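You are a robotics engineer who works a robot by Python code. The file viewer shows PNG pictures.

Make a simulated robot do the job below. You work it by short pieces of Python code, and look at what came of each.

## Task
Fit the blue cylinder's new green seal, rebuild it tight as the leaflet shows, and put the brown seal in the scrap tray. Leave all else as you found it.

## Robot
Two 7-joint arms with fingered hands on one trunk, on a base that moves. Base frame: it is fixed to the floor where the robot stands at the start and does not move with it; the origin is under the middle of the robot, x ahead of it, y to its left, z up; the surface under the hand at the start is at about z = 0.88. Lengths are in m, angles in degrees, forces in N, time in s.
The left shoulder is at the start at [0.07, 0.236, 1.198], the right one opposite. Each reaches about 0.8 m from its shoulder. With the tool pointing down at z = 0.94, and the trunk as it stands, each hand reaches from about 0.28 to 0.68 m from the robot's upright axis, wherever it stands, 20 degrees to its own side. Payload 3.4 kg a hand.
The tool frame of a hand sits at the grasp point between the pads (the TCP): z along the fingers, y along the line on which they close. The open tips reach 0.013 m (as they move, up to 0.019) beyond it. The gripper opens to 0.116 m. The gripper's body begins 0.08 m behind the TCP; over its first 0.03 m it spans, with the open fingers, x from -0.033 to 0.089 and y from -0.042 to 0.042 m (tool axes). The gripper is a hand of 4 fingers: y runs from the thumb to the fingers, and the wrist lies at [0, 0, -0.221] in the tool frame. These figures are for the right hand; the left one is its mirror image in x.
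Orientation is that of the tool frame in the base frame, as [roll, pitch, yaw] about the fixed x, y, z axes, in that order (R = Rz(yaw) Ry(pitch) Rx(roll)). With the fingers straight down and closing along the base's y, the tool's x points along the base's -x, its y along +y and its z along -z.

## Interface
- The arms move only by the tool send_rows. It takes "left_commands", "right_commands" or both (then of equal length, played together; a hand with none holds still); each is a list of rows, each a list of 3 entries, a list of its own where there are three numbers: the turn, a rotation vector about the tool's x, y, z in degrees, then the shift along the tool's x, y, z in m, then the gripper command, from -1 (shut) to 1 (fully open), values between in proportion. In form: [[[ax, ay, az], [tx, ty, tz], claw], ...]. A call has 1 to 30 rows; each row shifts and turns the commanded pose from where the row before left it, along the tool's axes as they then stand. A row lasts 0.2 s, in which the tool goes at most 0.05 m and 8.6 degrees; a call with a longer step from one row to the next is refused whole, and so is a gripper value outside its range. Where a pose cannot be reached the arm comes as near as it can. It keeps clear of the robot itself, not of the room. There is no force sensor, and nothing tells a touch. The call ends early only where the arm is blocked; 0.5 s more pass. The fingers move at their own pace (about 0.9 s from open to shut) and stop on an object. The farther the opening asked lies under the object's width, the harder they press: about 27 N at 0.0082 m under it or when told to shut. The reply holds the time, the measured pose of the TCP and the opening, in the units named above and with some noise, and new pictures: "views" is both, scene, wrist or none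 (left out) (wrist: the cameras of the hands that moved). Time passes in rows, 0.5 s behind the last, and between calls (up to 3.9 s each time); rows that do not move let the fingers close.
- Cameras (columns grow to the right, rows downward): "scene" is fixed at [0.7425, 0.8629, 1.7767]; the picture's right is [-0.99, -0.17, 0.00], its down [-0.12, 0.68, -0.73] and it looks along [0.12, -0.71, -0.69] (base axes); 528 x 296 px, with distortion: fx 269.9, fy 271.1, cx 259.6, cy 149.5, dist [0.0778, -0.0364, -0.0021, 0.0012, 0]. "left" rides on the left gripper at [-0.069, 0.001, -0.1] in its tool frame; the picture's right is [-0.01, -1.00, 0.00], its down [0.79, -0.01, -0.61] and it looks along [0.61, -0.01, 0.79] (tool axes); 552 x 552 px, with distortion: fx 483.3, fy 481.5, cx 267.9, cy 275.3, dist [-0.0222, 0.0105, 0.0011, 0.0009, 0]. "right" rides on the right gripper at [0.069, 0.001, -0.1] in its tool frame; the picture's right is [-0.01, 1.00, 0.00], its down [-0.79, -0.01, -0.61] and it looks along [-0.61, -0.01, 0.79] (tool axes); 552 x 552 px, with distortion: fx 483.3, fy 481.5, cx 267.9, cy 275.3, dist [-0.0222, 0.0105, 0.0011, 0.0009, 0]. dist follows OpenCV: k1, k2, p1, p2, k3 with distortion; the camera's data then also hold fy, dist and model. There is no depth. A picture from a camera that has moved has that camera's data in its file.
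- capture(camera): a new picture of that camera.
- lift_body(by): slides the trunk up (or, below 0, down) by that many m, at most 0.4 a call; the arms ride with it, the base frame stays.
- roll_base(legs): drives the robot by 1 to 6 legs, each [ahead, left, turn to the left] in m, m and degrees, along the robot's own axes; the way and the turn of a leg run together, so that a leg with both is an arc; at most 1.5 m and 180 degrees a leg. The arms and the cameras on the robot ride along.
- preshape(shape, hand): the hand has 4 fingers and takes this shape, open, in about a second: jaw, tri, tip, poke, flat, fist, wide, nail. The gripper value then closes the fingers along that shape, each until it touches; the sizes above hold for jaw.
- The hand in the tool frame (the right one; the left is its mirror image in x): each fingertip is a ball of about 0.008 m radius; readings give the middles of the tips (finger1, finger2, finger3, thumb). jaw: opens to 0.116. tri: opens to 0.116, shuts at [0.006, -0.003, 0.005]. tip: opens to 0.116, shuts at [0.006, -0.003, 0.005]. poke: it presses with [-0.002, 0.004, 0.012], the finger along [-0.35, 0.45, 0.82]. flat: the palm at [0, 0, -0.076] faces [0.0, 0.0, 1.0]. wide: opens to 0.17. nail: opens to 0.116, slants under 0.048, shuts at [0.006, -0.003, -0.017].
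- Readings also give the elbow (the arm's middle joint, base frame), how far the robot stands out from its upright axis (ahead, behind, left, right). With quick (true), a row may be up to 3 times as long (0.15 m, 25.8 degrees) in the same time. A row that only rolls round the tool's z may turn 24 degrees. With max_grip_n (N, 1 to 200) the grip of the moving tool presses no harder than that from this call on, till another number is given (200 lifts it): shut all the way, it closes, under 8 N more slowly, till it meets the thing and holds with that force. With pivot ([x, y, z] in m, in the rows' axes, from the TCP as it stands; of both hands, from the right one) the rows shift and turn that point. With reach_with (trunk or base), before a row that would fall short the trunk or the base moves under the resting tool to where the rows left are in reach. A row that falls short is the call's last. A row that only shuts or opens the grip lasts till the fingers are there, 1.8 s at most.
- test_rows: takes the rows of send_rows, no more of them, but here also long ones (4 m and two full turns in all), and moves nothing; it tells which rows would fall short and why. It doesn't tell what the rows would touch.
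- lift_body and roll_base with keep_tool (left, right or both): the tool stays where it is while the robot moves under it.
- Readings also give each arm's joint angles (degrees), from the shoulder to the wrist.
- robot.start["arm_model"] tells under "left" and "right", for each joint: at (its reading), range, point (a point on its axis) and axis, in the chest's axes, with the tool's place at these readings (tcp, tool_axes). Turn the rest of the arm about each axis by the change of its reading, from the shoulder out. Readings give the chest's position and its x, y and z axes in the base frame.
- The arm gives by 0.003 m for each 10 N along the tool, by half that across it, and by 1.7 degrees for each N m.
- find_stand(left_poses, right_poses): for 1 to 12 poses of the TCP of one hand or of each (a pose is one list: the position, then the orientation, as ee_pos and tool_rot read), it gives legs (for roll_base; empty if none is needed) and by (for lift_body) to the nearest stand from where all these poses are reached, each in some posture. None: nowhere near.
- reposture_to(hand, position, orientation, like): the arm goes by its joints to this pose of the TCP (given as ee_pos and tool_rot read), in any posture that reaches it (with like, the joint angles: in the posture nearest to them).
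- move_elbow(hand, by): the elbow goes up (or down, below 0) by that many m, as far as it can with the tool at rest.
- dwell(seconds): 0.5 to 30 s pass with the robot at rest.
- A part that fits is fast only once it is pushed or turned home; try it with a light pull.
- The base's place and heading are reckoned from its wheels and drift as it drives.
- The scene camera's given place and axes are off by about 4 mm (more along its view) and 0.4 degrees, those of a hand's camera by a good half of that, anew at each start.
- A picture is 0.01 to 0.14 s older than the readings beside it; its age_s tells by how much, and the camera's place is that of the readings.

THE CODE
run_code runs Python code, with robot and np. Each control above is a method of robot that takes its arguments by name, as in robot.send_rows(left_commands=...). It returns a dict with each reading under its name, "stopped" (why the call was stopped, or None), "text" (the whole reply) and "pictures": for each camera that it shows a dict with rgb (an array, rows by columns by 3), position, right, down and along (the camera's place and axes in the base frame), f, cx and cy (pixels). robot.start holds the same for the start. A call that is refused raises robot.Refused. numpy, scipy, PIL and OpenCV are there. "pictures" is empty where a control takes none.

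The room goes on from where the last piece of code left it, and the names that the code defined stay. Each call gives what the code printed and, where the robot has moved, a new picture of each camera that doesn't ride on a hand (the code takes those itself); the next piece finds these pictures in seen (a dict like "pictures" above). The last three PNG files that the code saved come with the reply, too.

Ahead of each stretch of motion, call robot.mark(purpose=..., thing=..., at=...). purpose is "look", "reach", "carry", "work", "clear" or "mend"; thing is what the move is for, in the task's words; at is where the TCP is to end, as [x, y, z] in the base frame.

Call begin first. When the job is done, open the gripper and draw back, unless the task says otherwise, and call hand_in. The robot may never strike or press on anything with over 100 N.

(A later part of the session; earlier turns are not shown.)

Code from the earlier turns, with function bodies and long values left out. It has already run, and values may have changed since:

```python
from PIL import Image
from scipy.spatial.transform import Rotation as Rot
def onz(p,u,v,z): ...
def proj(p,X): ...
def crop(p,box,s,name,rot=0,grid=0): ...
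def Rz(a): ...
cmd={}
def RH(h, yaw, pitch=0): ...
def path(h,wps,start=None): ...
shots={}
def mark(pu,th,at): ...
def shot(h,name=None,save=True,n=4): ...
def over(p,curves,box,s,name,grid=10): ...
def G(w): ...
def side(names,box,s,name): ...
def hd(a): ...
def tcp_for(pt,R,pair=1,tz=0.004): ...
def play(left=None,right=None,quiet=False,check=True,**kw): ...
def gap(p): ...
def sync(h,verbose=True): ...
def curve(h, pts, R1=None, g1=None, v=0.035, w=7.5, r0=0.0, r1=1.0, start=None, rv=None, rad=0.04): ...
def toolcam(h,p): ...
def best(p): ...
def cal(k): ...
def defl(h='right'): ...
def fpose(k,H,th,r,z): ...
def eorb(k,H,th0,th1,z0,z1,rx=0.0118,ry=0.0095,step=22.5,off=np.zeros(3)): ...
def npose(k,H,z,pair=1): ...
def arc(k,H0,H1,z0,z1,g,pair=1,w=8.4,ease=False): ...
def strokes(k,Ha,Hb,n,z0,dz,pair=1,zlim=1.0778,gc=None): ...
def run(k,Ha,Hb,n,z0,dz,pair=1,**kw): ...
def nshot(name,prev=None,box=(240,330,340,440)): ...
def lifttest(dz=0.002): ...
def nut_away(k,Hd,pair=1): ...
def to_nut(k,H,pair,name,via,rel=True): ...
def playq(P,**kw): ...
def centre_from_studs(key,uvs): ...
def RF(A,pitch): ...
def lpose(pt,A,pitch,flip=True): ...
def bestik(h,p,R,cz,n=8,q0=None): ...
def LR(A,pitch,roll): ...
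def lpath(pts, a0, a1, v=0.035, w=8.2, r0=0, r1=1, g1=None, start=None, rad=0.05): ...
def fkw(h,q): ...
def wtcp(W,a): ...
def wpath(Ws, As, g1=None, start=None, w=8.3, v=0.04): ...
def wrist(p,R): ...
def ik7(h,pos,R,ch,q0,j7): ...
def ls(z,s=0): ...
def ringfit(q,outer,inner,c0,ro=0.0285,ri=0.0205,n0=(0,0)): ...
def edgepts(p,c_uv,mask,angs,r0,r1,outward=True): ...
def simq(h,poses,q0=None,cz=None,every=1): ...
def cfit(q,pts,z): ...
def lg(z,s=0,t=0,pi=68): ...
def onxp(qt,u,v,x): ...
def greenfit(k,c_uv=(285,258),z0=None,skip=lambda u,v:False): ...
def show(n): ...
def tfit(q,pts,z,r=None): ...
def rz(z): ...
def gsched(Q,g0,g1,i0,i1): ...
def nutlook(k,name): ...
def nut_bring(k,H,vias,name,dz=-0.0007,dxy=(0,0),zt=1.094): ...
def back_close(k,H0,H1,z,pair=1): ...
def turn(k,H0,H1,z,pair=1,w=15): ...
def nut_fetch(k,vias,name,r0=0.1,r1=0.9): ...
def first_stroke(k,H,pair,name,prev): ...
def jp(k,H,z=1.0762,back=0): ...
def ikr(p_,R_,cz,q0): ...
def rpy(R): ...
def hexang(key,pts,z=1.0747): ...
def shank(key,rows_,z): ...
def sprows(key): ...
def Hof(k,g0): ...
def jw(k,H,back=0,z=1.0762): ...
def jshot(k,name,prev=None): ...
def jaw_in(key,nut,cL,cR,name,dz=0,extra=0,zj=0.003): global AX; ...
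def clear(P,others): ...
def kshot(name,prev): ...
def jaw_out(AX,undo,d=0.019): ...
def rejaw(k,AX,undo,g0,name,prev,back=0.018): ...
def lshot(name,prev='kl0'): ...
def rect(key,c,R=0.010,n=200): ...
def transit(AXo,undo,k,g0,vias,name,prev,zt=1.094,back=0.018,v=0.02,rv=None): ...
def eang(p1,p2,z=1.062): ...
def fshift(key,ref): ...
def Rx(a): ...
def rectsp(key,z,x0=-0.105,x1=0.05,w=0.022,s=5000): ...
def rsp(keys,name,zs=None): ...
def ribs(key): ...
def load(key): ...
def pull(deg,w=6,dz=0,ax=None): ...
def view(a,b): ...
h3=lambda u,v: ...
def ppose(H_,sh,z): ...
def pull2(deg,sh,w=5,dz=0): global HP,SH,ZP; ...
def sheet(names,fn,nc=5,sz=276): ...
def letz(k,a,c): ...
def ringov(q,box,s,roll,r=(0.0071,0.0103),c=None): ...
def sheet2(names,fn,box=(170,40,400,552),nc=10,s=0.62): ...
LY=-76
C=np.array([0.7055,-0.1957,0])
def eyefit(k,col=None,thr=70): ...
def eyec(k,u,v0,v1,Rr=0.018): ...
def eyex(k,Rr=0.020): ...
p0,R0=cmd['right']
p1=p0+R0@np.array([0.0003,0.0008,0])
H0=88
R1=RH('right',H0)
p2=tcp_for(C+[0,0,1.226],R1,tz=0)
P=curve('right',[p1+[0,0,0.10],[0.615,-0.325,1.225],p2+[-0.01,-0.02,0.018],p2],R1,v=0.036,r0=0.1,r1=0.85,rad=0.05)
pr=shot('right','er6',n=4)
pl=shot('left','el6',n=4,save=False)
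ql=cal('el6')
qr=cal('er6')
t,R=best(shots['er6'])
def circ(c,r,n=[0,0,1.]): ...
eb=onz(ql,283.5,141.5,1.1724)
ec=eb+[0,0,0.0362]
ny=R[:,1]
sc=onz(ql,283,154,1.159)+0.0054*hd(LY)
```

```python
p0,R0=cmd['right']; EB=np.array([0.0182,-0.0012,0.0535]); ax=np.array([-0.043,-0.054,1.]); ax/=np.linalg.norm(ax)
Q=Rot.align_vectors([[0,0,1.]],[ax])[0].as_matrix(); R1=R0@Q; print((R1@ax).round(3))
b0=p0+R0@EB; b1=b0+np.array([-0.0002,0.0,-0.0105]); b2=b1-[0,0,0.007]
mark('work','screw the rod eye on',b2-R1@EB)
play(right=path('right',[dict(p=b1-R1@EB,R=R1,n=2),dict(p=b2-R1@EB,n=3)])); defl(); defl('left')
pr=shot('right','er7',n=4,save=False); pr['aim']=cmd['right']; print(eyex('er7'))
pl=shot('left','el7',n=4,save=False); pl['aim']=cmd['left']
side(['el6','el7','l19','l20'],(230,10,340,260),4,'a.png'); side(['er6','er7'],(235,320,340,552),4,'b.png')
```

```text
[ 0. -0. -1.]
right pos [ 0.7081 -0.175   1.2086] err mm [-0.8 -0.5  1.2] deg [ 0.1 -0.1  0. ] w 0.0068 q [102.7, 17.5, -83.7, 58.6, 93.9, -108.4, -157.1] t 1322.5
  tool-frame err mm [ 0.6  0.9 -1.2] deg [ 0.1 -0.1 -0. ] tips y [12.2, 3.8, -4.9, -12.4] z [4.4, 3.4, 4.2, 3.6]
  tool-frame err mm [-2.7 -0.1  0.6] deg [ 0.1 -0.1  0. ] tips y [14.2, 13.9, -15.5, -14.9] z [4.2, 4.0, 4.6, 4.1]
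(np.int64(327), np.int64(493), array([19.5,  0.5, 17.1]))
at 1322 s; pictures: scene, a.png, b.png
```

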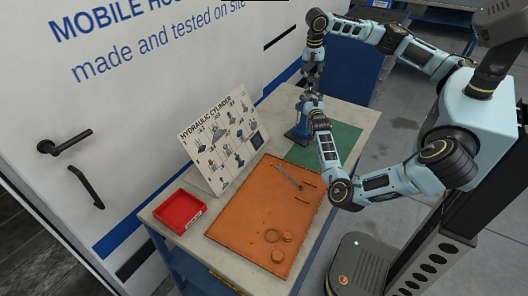

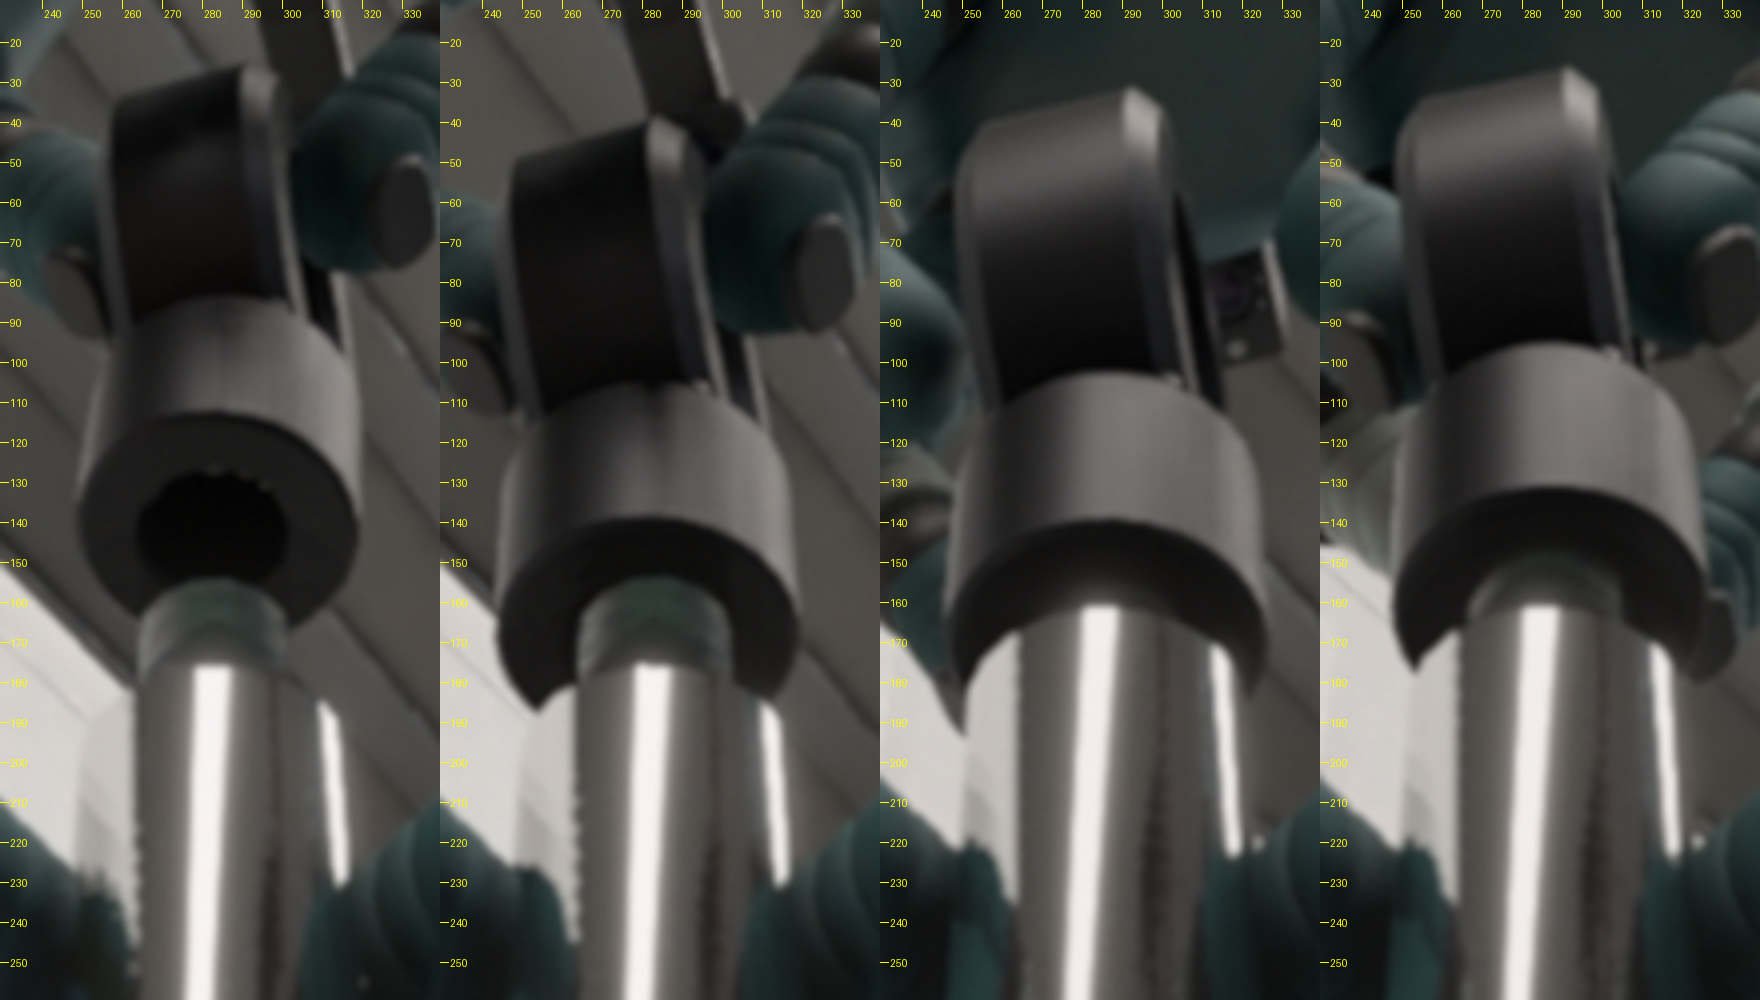

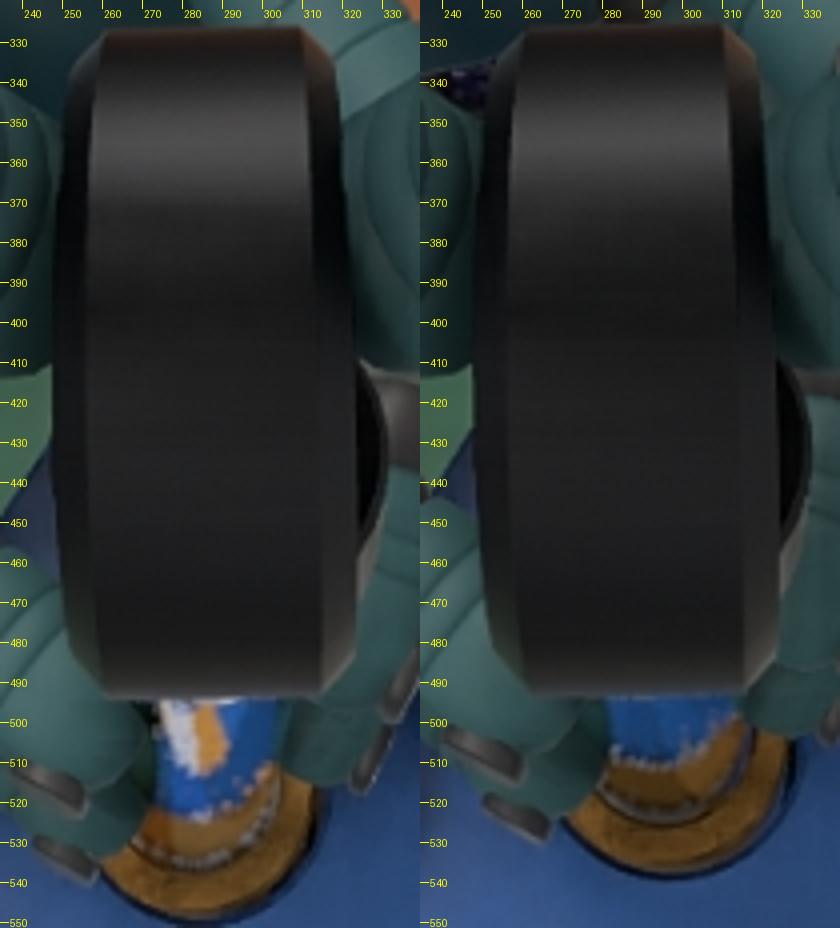

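```python
p0,R0=cmd['right']
play(right=path('right',[dict(p=p0+0.0005*hd(-166)+[0,0,-0.004],n=3)])); defl(); defl('left')
pr=shot('right','er8',n=4,save=False); pr['aim']=cmd['right']; print(eyex('er8'))
pl=shot('left','el8',n=4,save=False); pl['aim']=cmd['left']
def egap(k):
    g=shots[k]['rgb'].astype(float).mean(2); c=g[:,280:287].mean(1)
    v=120+np.argmax(c[120:220]>150); v=v-(c[v]-150)/(c[v]-c[v-1])
    c=g[:,276:291].mean(1); d=np.gradient(c); w=105+np.argmin(d[105:int(v)-3]); y=-d[w-1:w+2]; w=w+0.5*(y[0]-y[2])/(y[0]-2*y[1]+y[2])
    return round(v,1),round(w,1),round(v-w,1)
print([(k,egap(k)) for k in ['l7','l8','l9','l11','l13','l15','l16','l17','l18','l19','el7','el8']])
side(['el7','el8','l19','l7'],(230,10,340,260),4,'a.png'); side(['er7','er8'],(235,320,340,552),4,'b.png')
```

```text
right pos [ 0.7076 -0.1752  1.2059] err mm [-0.8 -0.6  2.5] deg [-0.1 -0.1  0.1] w 0.0069 q [102.5, 17.7, -83.7, 58.9, 93.7, -108.3, -156.9] t 1323.4
  tool-frame err mm [ 0.7  0.9 -2.5] deg [ 0.1  0.1 -0.1] tips y [12.2, 3.8, -4.9, -12.4] z [4.4, 3.4, 4.2, 3.6]
  tool-frame err mm [-4.6  1.4  0.2] deg [ 0.  -0.1 -0. ] tips y [14.2, 13.4, -15.5, -14.9] z [4.2, 3.5, 4.6, 4.1]
(np.int64(326), np.int64(491), array([19. ,  0.5, 17.5]))
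[('l7', (np.float64(169.8), np.float64(159.1), np.float64(10.6))), ('l8', (np.float64(170.7), np.float64(158.1), np.float64(12.6))), ('l9', (np.float64(169.9), np.float64(156.3), np.float64(13.6))), ('l11', (np.float64(167.5), np.float64(154.2), np.float64(13.3))), ('l13', (np.float64(167.4), np.float64(152.8), np.float64(14.6))), ('l15', (np.float64(167.1), np.float64(150.9), np.float64(16.2))), ('l16', (np.float64(164.5), np.float64(144.1), np.float64(20.4))), ('l17', (np.float64(161.1), np.float64(124.8), np.float64(36.3))), ('l18', (np.float64(161.0), np.float64(139.2), np.float64(21.8))), ('l19', (np.float64(161.1), np.float64(139.4), np.float64(21.7))), ('el7', (np.float64(175.7), np.float64(138.9), np.float64(36.8))), ('el8', (np.float64(175.6), np.float64(138.2), np.float64(37.3)))]
at 1323 s; pictures: scene, a.png, b.png
```

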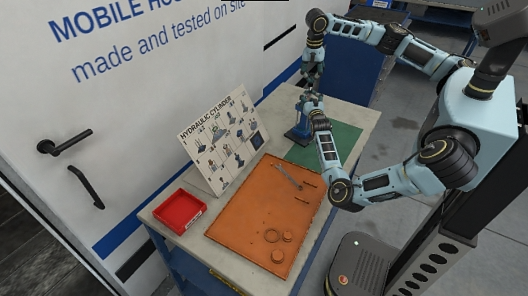

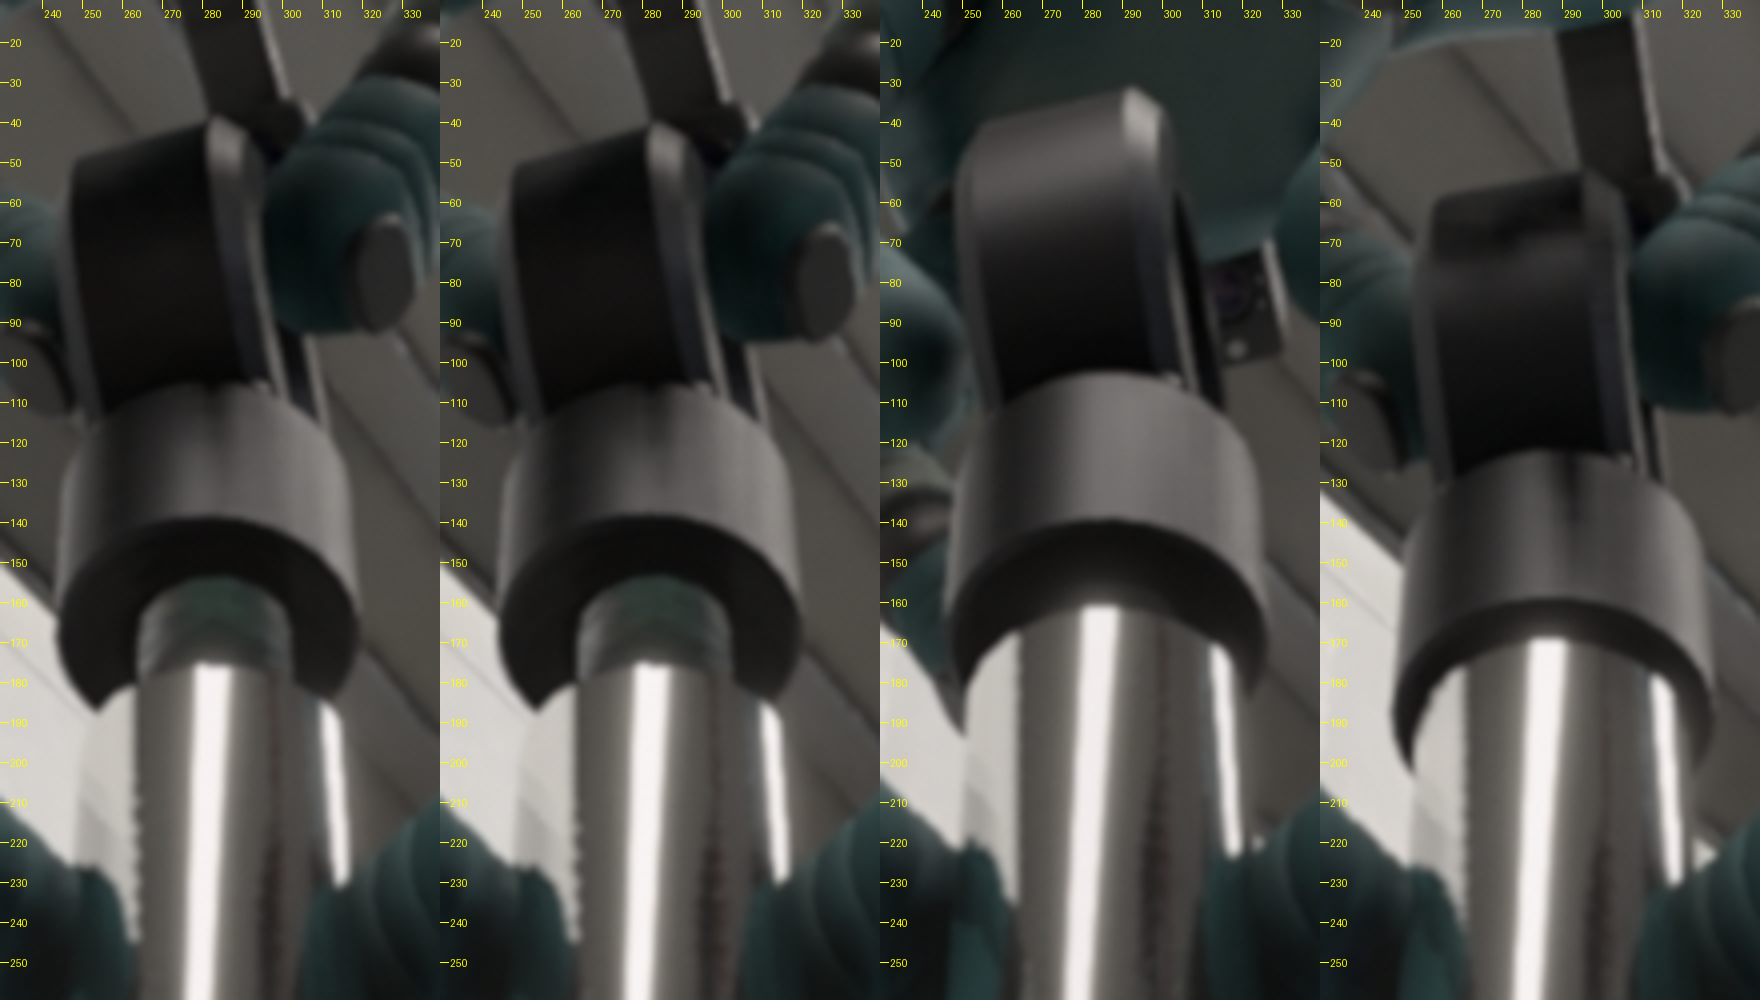

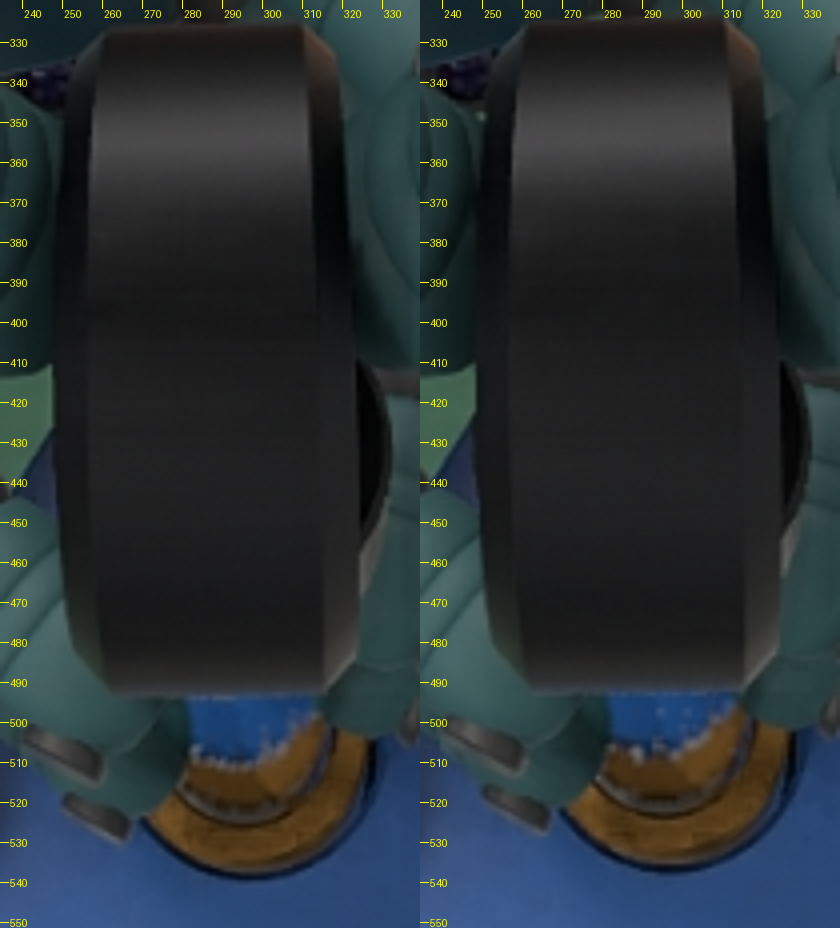

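```python
p0,R0=cmd['right']
mark('mend','rod eye, centre it on the stud',p0)
play(right=path('right',[dict(p=p0+[0,0,0.0045],n=1),dict(p=p0+0.0002*hd(-166)+0.0005*hd(104)+[0,0,0.0063],n=1)])); defl(); defl('left')
pr=shot('right','er9',n=4,save=False); pr['aim']=cmd['right']; print(eyex('er9'))
pl=shot('left','el9',n=10,save=False); pl['aim']=cmd['left']; print(egap('el9'))
def gam(keys,box,s,name,g=0.55):
    ims=[]
    for k in keys:
        crop((255*(shots[k]['rgb']/255.)**g).astype(np.uint8),box,s,name,grid=5); ims.append(np.array(Image.open(name)))
    Image.fromarray(np.hstack(ims)).save(name)
gam(['el8','el9'],(238,120,328,200),10,'a.png')
```

```text
right pos [ 0.7072 -0.1758  1.2104] err mm [-0.9 -1.6  0.7] deg [ 0.1 -0.1  0.1] w 0.0069 q [102.7, 17.6, -83.4, 58.6, 93.9, -108.7, -157.1] t 1324.2
  tool-frame err mm [ 1.7  0.9 -0.6] deg [ 0.1 -0.1 -0.1] tips y [12.2, 3.8, -4.9, -12.4] z [4.4, 3.4, 4.2, 3.6]
  tool-frame err mm [-0.7  0.8  0.6] deg [ 0.1 -0.   0.1] tips y [14.2, 13.4, -15.5, -14.9] z [4.2, 3.5, 4.6, 4.1]
(np.int64(327), np.int64(507), array([24.1,  0.6,  9.5]))
(np.float64(175.0), np.float64(137.6), np.float64(37.4))
at 1325 s; pictures: scene, a.png
```

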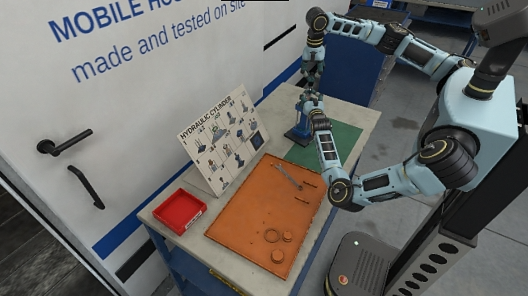

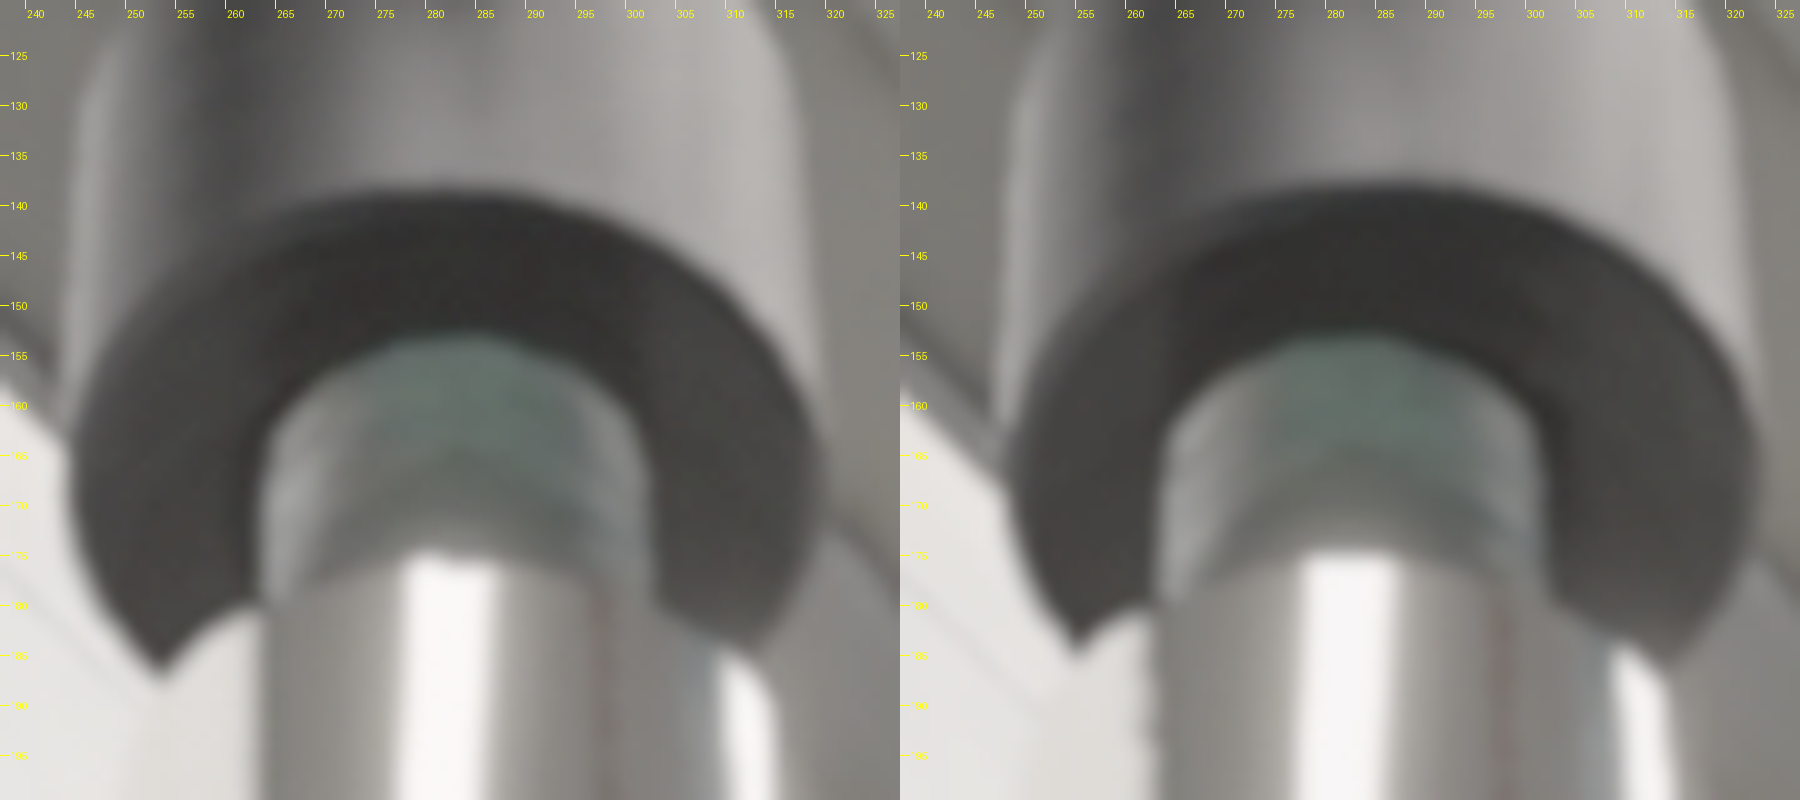

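```python
from scipy.optimize import least_squares
from scipy.ndimage import map_coordinates, gaussian_filter
def edgefit(k,c0,r,angs,sign,w=4.0,zfix=None):
    # fit a level circle of radius r (left tool frame; up = +x) to edges
    q=toolcam('left',shots[k]); g=gaussian_filter((shots[k]['rgb'].astype(float).mean(2)/255)**0.55,0.6); c=np.array(c0,float)
    for it in range(4):
        pts=lambda c,r_: np.array([c+r_*np.array([0,np.sin(a),-np.cos(a)]) for a in np.radians(angs)])
        uv=proj(q,pts(c,r)); n=proj(q,pts(c,r*1.05))-uv
        tg=proj(q,np.array([c+r*np.array([0,np.sin(a+.02),-np.cos(a+.02)]) for a in np.radians(angs)]))-uv; nn=np.c_[tg[:,1],-tg[:,0]]; nn/=np.linalg.norm(nn,axis=1)[:,None]; nn*=np.sign((nn*n).sum(1))[:,None]
        s=np.linspace(-w,w,41); E=[]
        for a,b in zip(uv,nn):
            v=map_coordinates(g,[a[1]+s*b[1],a[0]+s*b[0]],order=1); d=np.clip(sign*np.gradient(v),0,None)**3; E.append(a+b*(s*d).sum()/(d.sum()+1e-15))
        E=np.array(E)
        f=lambda x: ((proj(q,pts(np.r_[c[0],x[:2]],x[2]))-E)*nn).sum(1)
        sol=least_squares(f,np.r_[c[1:],r],loss='soft_l1',f_scale=0.3,x_scale=1e-3); c=np.r_[c[0],sol.x[:2]]; r=sol.x[2]
    return c,r
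def eyeoff(k,h=0.0485):
    s,rs=edgefit(k,[h-0.0008,-0.001,0.0015],0.006,np.linspace(-70,70,15),-1)
    b,rb=edgefit(k,[h,-0.0005,0.002],0.012,np.linspace(-115,115,31),1,w=5)
    print(k,'stud',(s*1000).round(2),round(rs*1000,2),'base',(b*1000).round(2),round(rb*1000,2),'base-stud (right, away)',((b-s)[1:]*1000).round(2)); return (b-s)[1:]
q=toolcam('left',shots['el9']); print(proj(q,[0.0477,-0.001,0.0015-0.006]),proj(q,[0.0485,-0.0005,0.002-0.012]))
for k in ['el7','el8','el9']: eyeoff(k)
```

```text
[[283.63839238 161.53940842]] [[285.36369872 145.0880946 ]]
el7 stud [47.7  -1.09 -1.53] 5.97 base [48.5  -1.73 -0.63] 11.63 base-stud (right, away) [-0.64  0.9 ]
el8 stud [47.7  -1.12 -1.63] 5.95 base [48.5  -1.59 -0.72] 11.71 base-stud (right, away) [-0.47  0.91]
el9 stud [47.7  -1.24 -1.61] 5.97 base [48.5  -0.36 -1.  ] 11.67 base-stud (right, away) [0.88 0.61]
at 1325 s; pictures: none, as the robot has not moved
```

```python
p0,R0=cmd['right']; RLc=cmd['left'][1]
p1=p0-0.0008*RLc[:,1]-0.0008*RLc[:,2]
play(right=[(p1+[0,0,0.0003],R0,-1.0),(p1+[0,0,0.0003],R0,-1.0),(p1-[0,0,0.0010],R0,-1.0),(p1-[0,0,0.0022],R0,-1.0)]); defl(); defl('left')
pl=shot('left','el10',n=10,save=False); pl['aim']=cmd['left']; print(egap('el10')); eyeoff('el10')
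gam(['el9','el10'],(238,120,328,200),10,'a.png')
```

```text
right pos [ 0.7082 -0.1724  1.209 ] err mm [-0.5  0.8  1.5] deg [0.1 0.  0.1] w 0.0068 q [102.6, 17.3, -83.4, 58.5, 93.8, -108.7, -156.9] t 1325.7
  tool-frame err mm [-0.7  0.6 -1.5] deg [-0.  -0.1 -0.1] tips y [12.2, 3.8, -4.9, -12.4] z [4.4, 3.4, 4.2, 3.6]
  tool-frame err mm [-2.5 -0.1  0.4] deg [-0.1 -0.1 -0. ] tips y [14.2, 13.4, -15.5, -14.7] z [4.2, 3.5, 4.6, 4.1]
(np.float64(173.2), np.float64(136.3), np.float64(37.0))
el10 stud [47.7  -0.99 -2.47] 5.7 base [48.5  -0.99 -1.35] 11.81 base-stud (right, away) [0.   1.12]
at 1327 s; pictures: scene, a.png
```

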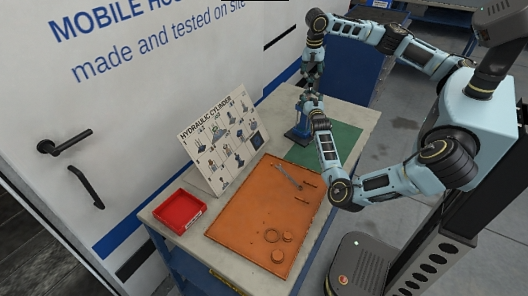

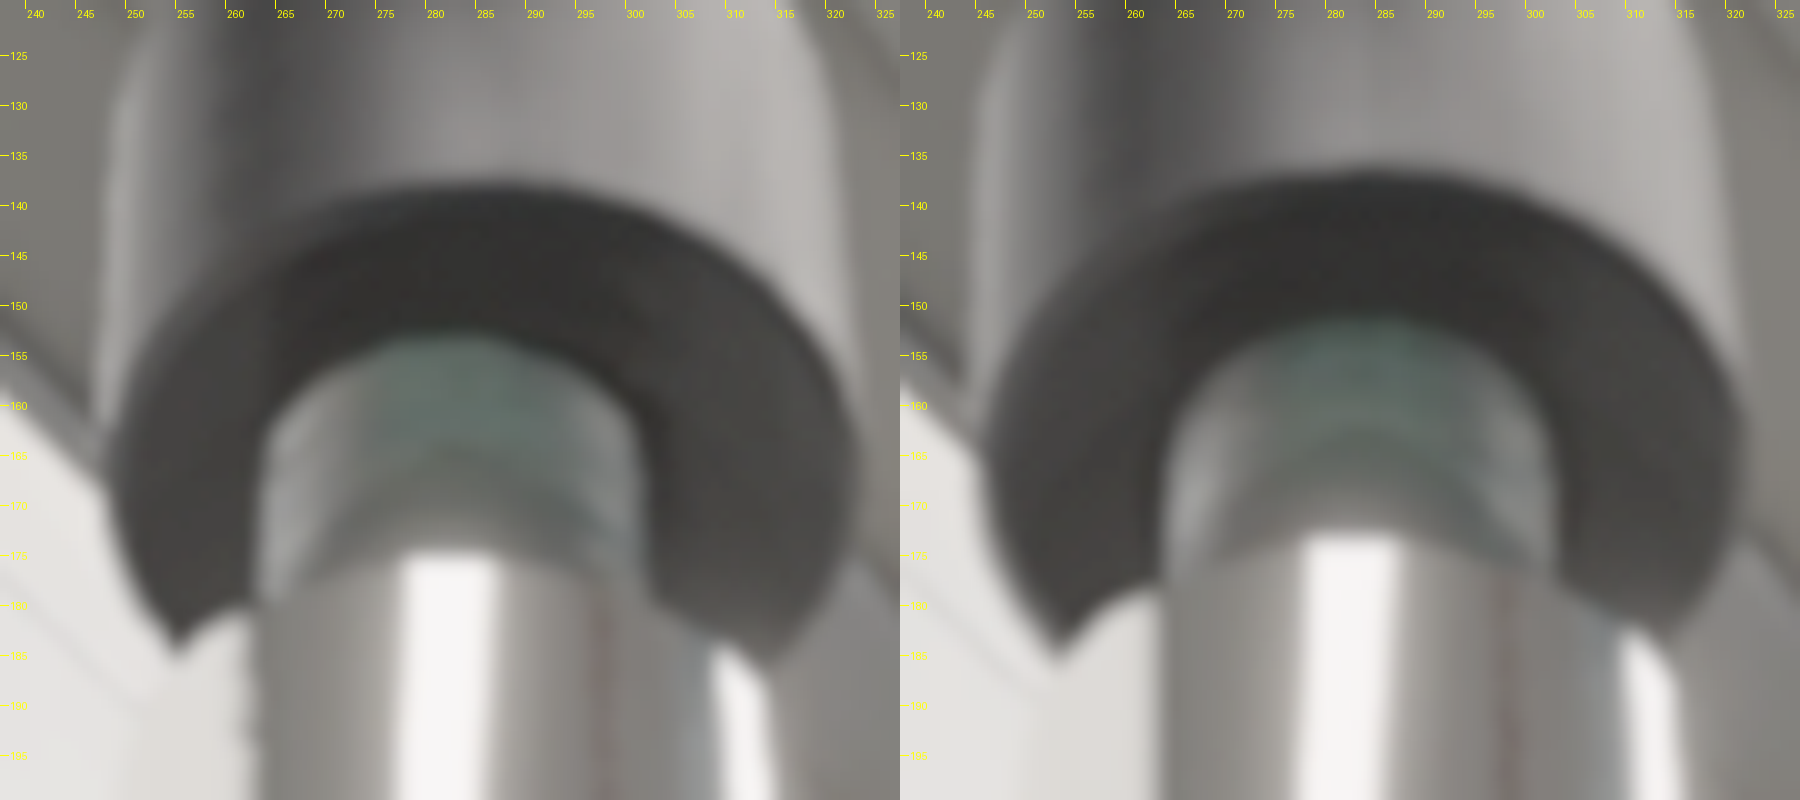

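```python
pr=shot('right','er10',n=6,save=False); pr['aim']=cmd['right']
print([robot.capture(camera='right')['right_ee_pos'] for i in range(5)], cmd['right'][0])
gam(['el7','el9','el10','l19','l20'],(235,20,335,215),4,'a.png'); gam(['er4','er7','er9','er10'],(238,320,340,552),4,'b.png',g=0.6)
```

```text
Traceback (most recent call last):
  File "code473", line 2, in <module>
    print([robot.capture(camera='right')['right_ee_pos'] for i in range(5)], cmd['right'][0])
           ~~~~~~~~~~~~~~~~~~~~~~~~~~~~~^^^^^^^^^^^^^^^^
KeyError: 'right_ee_pos'
at 1327 s; pictures: none, as the robot has not moved
```

```python
gam(['el7','el9','el10','l19','l20'],(235,20,335,215),4,'a.png'); gam(['er4','er7','er9','er10'],(238,320,340,552),4,'b.png',g=0.6)
for k in ['er6','er7','er8','er9','er10']:
    t,R=best(shots[k]); print(k,t.round(4),shots[k]['tcp'],shots[k]['aim'][0].round(4))
```

```text
er6 [ 0.7063 -0.1776  1.2259] [ 0.7065 -0.1783  1.2259] [ 0.7062 -0.1767  1.2257]
er7 [ 0.7086 -0.1748  1.2079] [ 0.7081 -0.175   1.2086] [ 0.7089 -0.1745  1.2074]
er8 [ 0.708  -0.1745  1.2049] [ 0.7076 -0.1752  1.2059] [ 0.7084 -0.1746  1.2034]
er9 [ 0.7076 -0.1748  1.2101] [ 0.7072 -0.1758  1.2104] [ 0.7081 -0.1742  1.2097]
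er10 [ 0.7086 -0.1729  1.2078] [ 0.7082 -0.1724  1.209 ] [ 0.7087 -0.1732  1.2075]
at 1327 s; pictures: a.png, b.png
```

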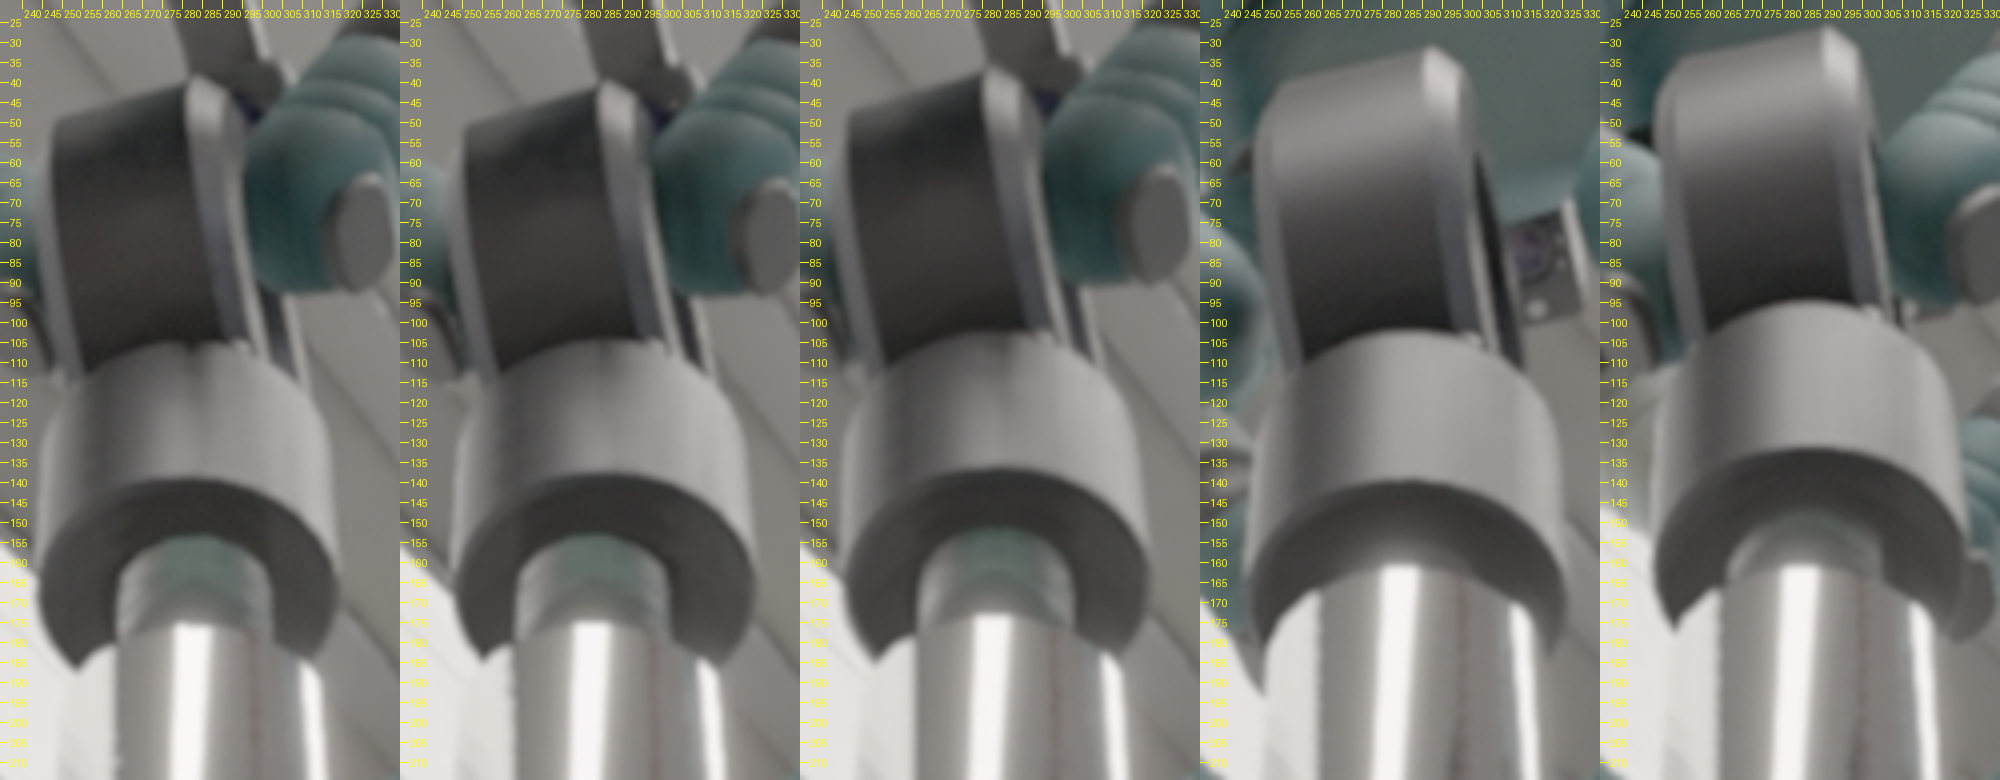

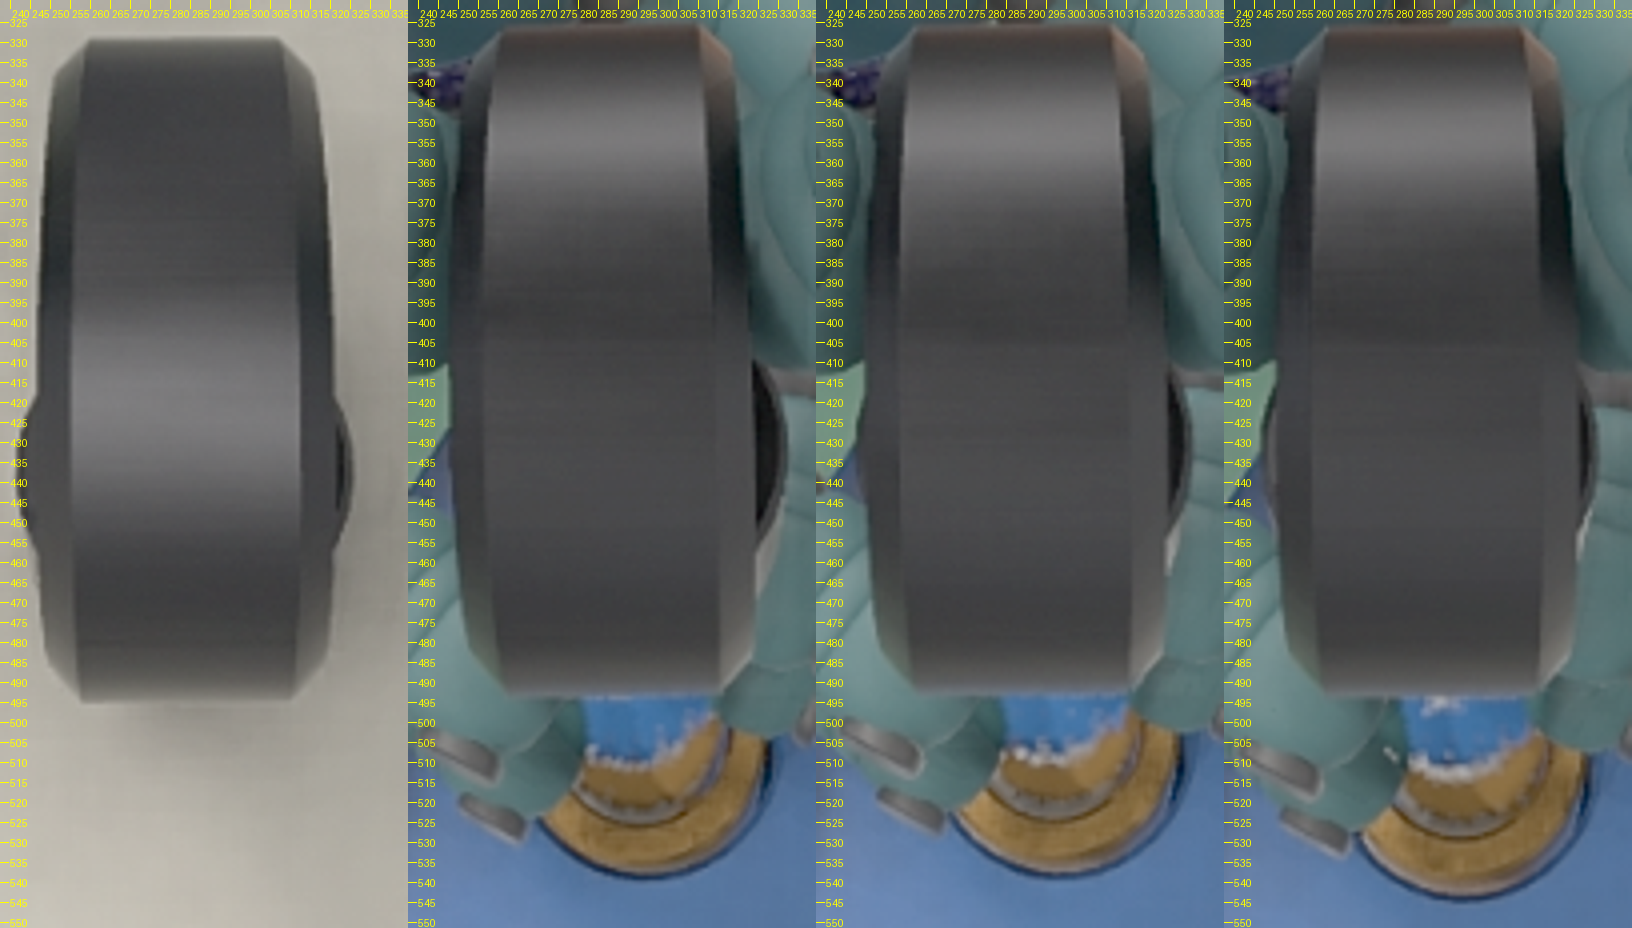

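```python
pl=shot('left','el10b',n=24,save=False)
def dark(keys,box,s,name,hi=32):
    ims=[]
    for k in keys:
        g=shots[k]['rgb'].astype(float); crop((255*np.clip(g/hi,0,1)).astype(np.uint8),box,s,name,grid=5); ims.append(np.array(Image.open(name)))
    Image.fromarray(np.hstack(ims)).save(name)
dark(['el8','el9','el10b'],(250,130,316,185),9,'a.png')
dark(['el6'],(240,100,326,185),9,'b.png')
for k in ['el8','el9','el10b']: print(k,shots[k]['rgb'][134:162,279:288].astype(float).mean((1,2)).round(0))
```

```text
el8 [88. 88. 88. 80. 57. 29. 16. 15. 13. 13. 13. 13. 13. 13. 13. 13. 13. 14.
 15. 24. 39. 50. 52. 52. 53. 53. 53. 52.]
el9 [87. 86. 81. 63. 37. 19. 15. 14. 13. 13. 13. 14. 14. 13. 14. 13. 13. 14.
 14. 22. 36. 45. 48. 49. 50. 50. 50. 51.]
el10b [90. 82. 61. 33. 17. 14. 13. 13. 13. 13. 14. 14. 14. 14. 14. 14. 15. 18.
 24. 30. 35. 40. 42. 42. 44. 46. 49. 52.]
at 1327 s; pictures: a.png, b.png
```

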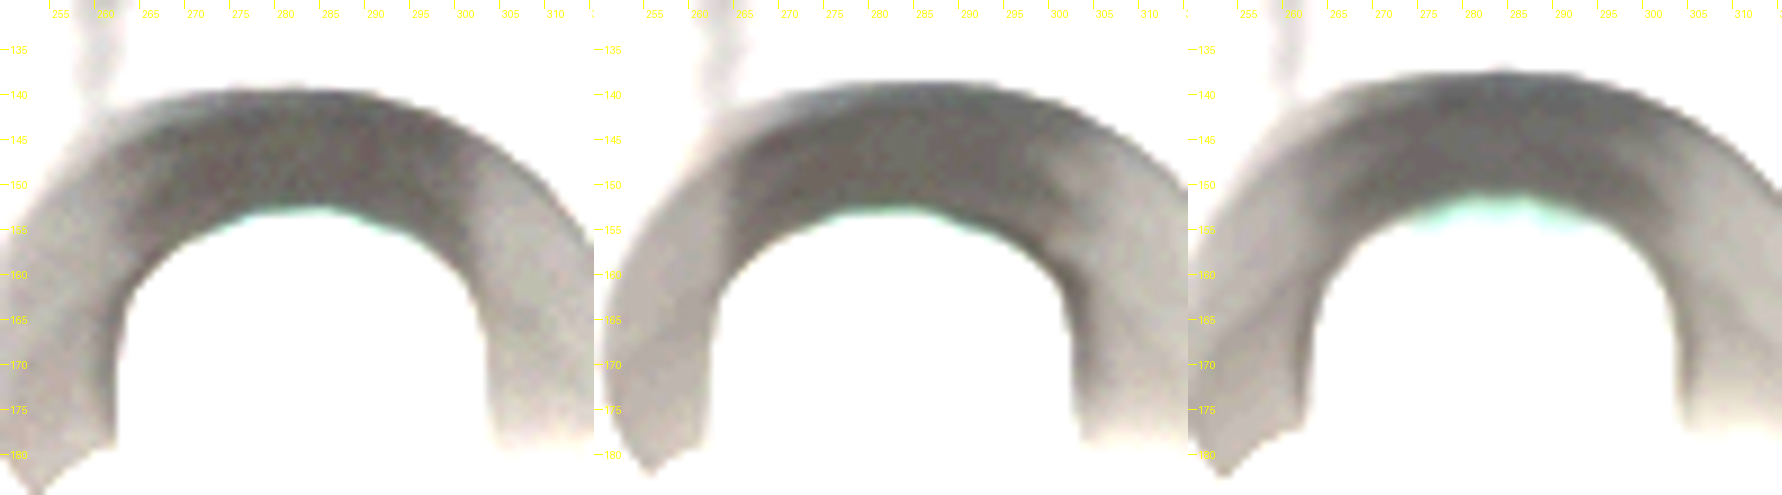

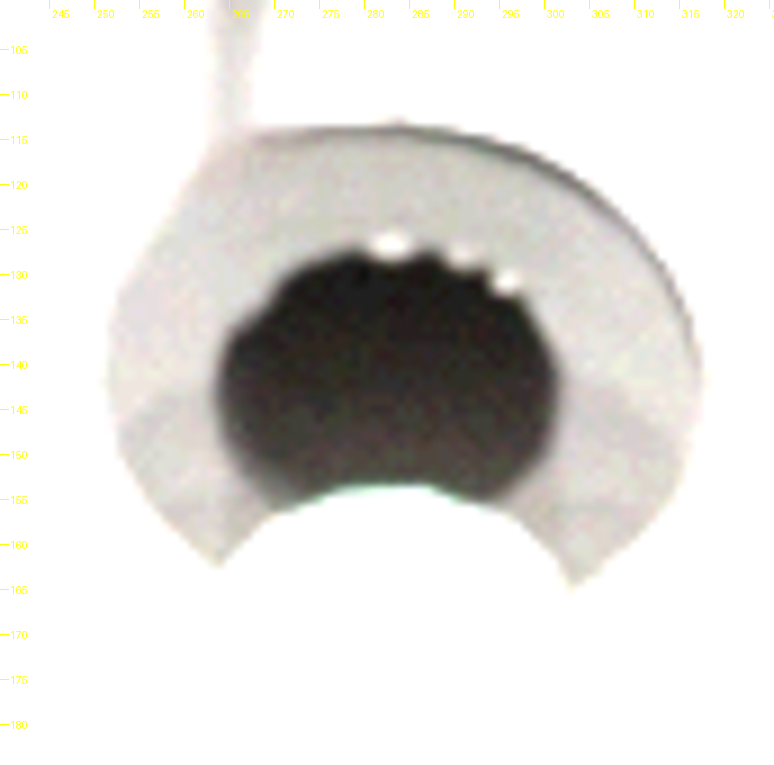

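```python
p0,R0=cmd['right']; EB=np.array([0.0166,-0.0006,0.0533]); ax=np.array([-0.070,-0.033,1.]); ax/=np.linalg.norm(ax)
b0=p0+R0@EB; print(b0, (R0@ax).round(3))
Qw=Rot.align_vectors([[0,0,-1.]],[R0@ax])[0].as_rotvec()
P=[]
for i,f in enumerate(np.linspace(1/6,1,6)):
    R=Rz(-45*f)@Rot.from_rotvec(Qw*min(1,2*f)).as_matrix()@R0; P.append((b0-[0,0,0.001*f]-R@EB,R,-1.0))
mark('work','screw the rod eye on',P[-1][0])
play(right=P); defl(); defl('left')
pl=shot('left','el11',n=8,save=False); pl['aim']=cmd['left']; print(egap('el11')); eyeoff('el11')
pr=shot('right','er11',n=4,save=False); pr['aim']=cmd['right']
gam(['el10','el11','l17','l18'],(225,20,345,215),4,'a.png'); gam(['er10','er11'],(238,320,340,552),4,'b.png',g=0.6)
```

```text
[ 0.70580111 -0.19201917  1.15496663] [-0.02   0.027 -0.999]
right pos [ 0.7219 -0.1788  1.2066] err mm [0.5 0.2 0.6] deg [-0.1  0.2  0.4] w 0.0068 q [103.5, 12.7, -85.6, 48.2, 94.7, -108.6, -117.7] t 1328.7
  tool-frame err mm [-0.5 -0.1 -0.7] deg [-0.1  0.2 -0.4] tips y [12.2, 3.8, -4.9, -12.4] z [4.4, 3.4, 4.2, 3.6]
  tool-frame err mm [-2.  -0.2  0.4] deg [-0.1 -0.2  0. ] tips y [14.2, 13.1, -15.5, -14.7] z [4.2, 3.3, 4.6, 4.1]
(np.float64(172.5), np.float64(136.0), np.float64(36.5))
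el11 stud [47.7  -0.93 -1.95] 5.87 base [48.5  -0.53 -1.35] 11.92 base-stud (right, away) [0.4 0.6]
at 1330 s; pictures: scene, a.png, b.png
```

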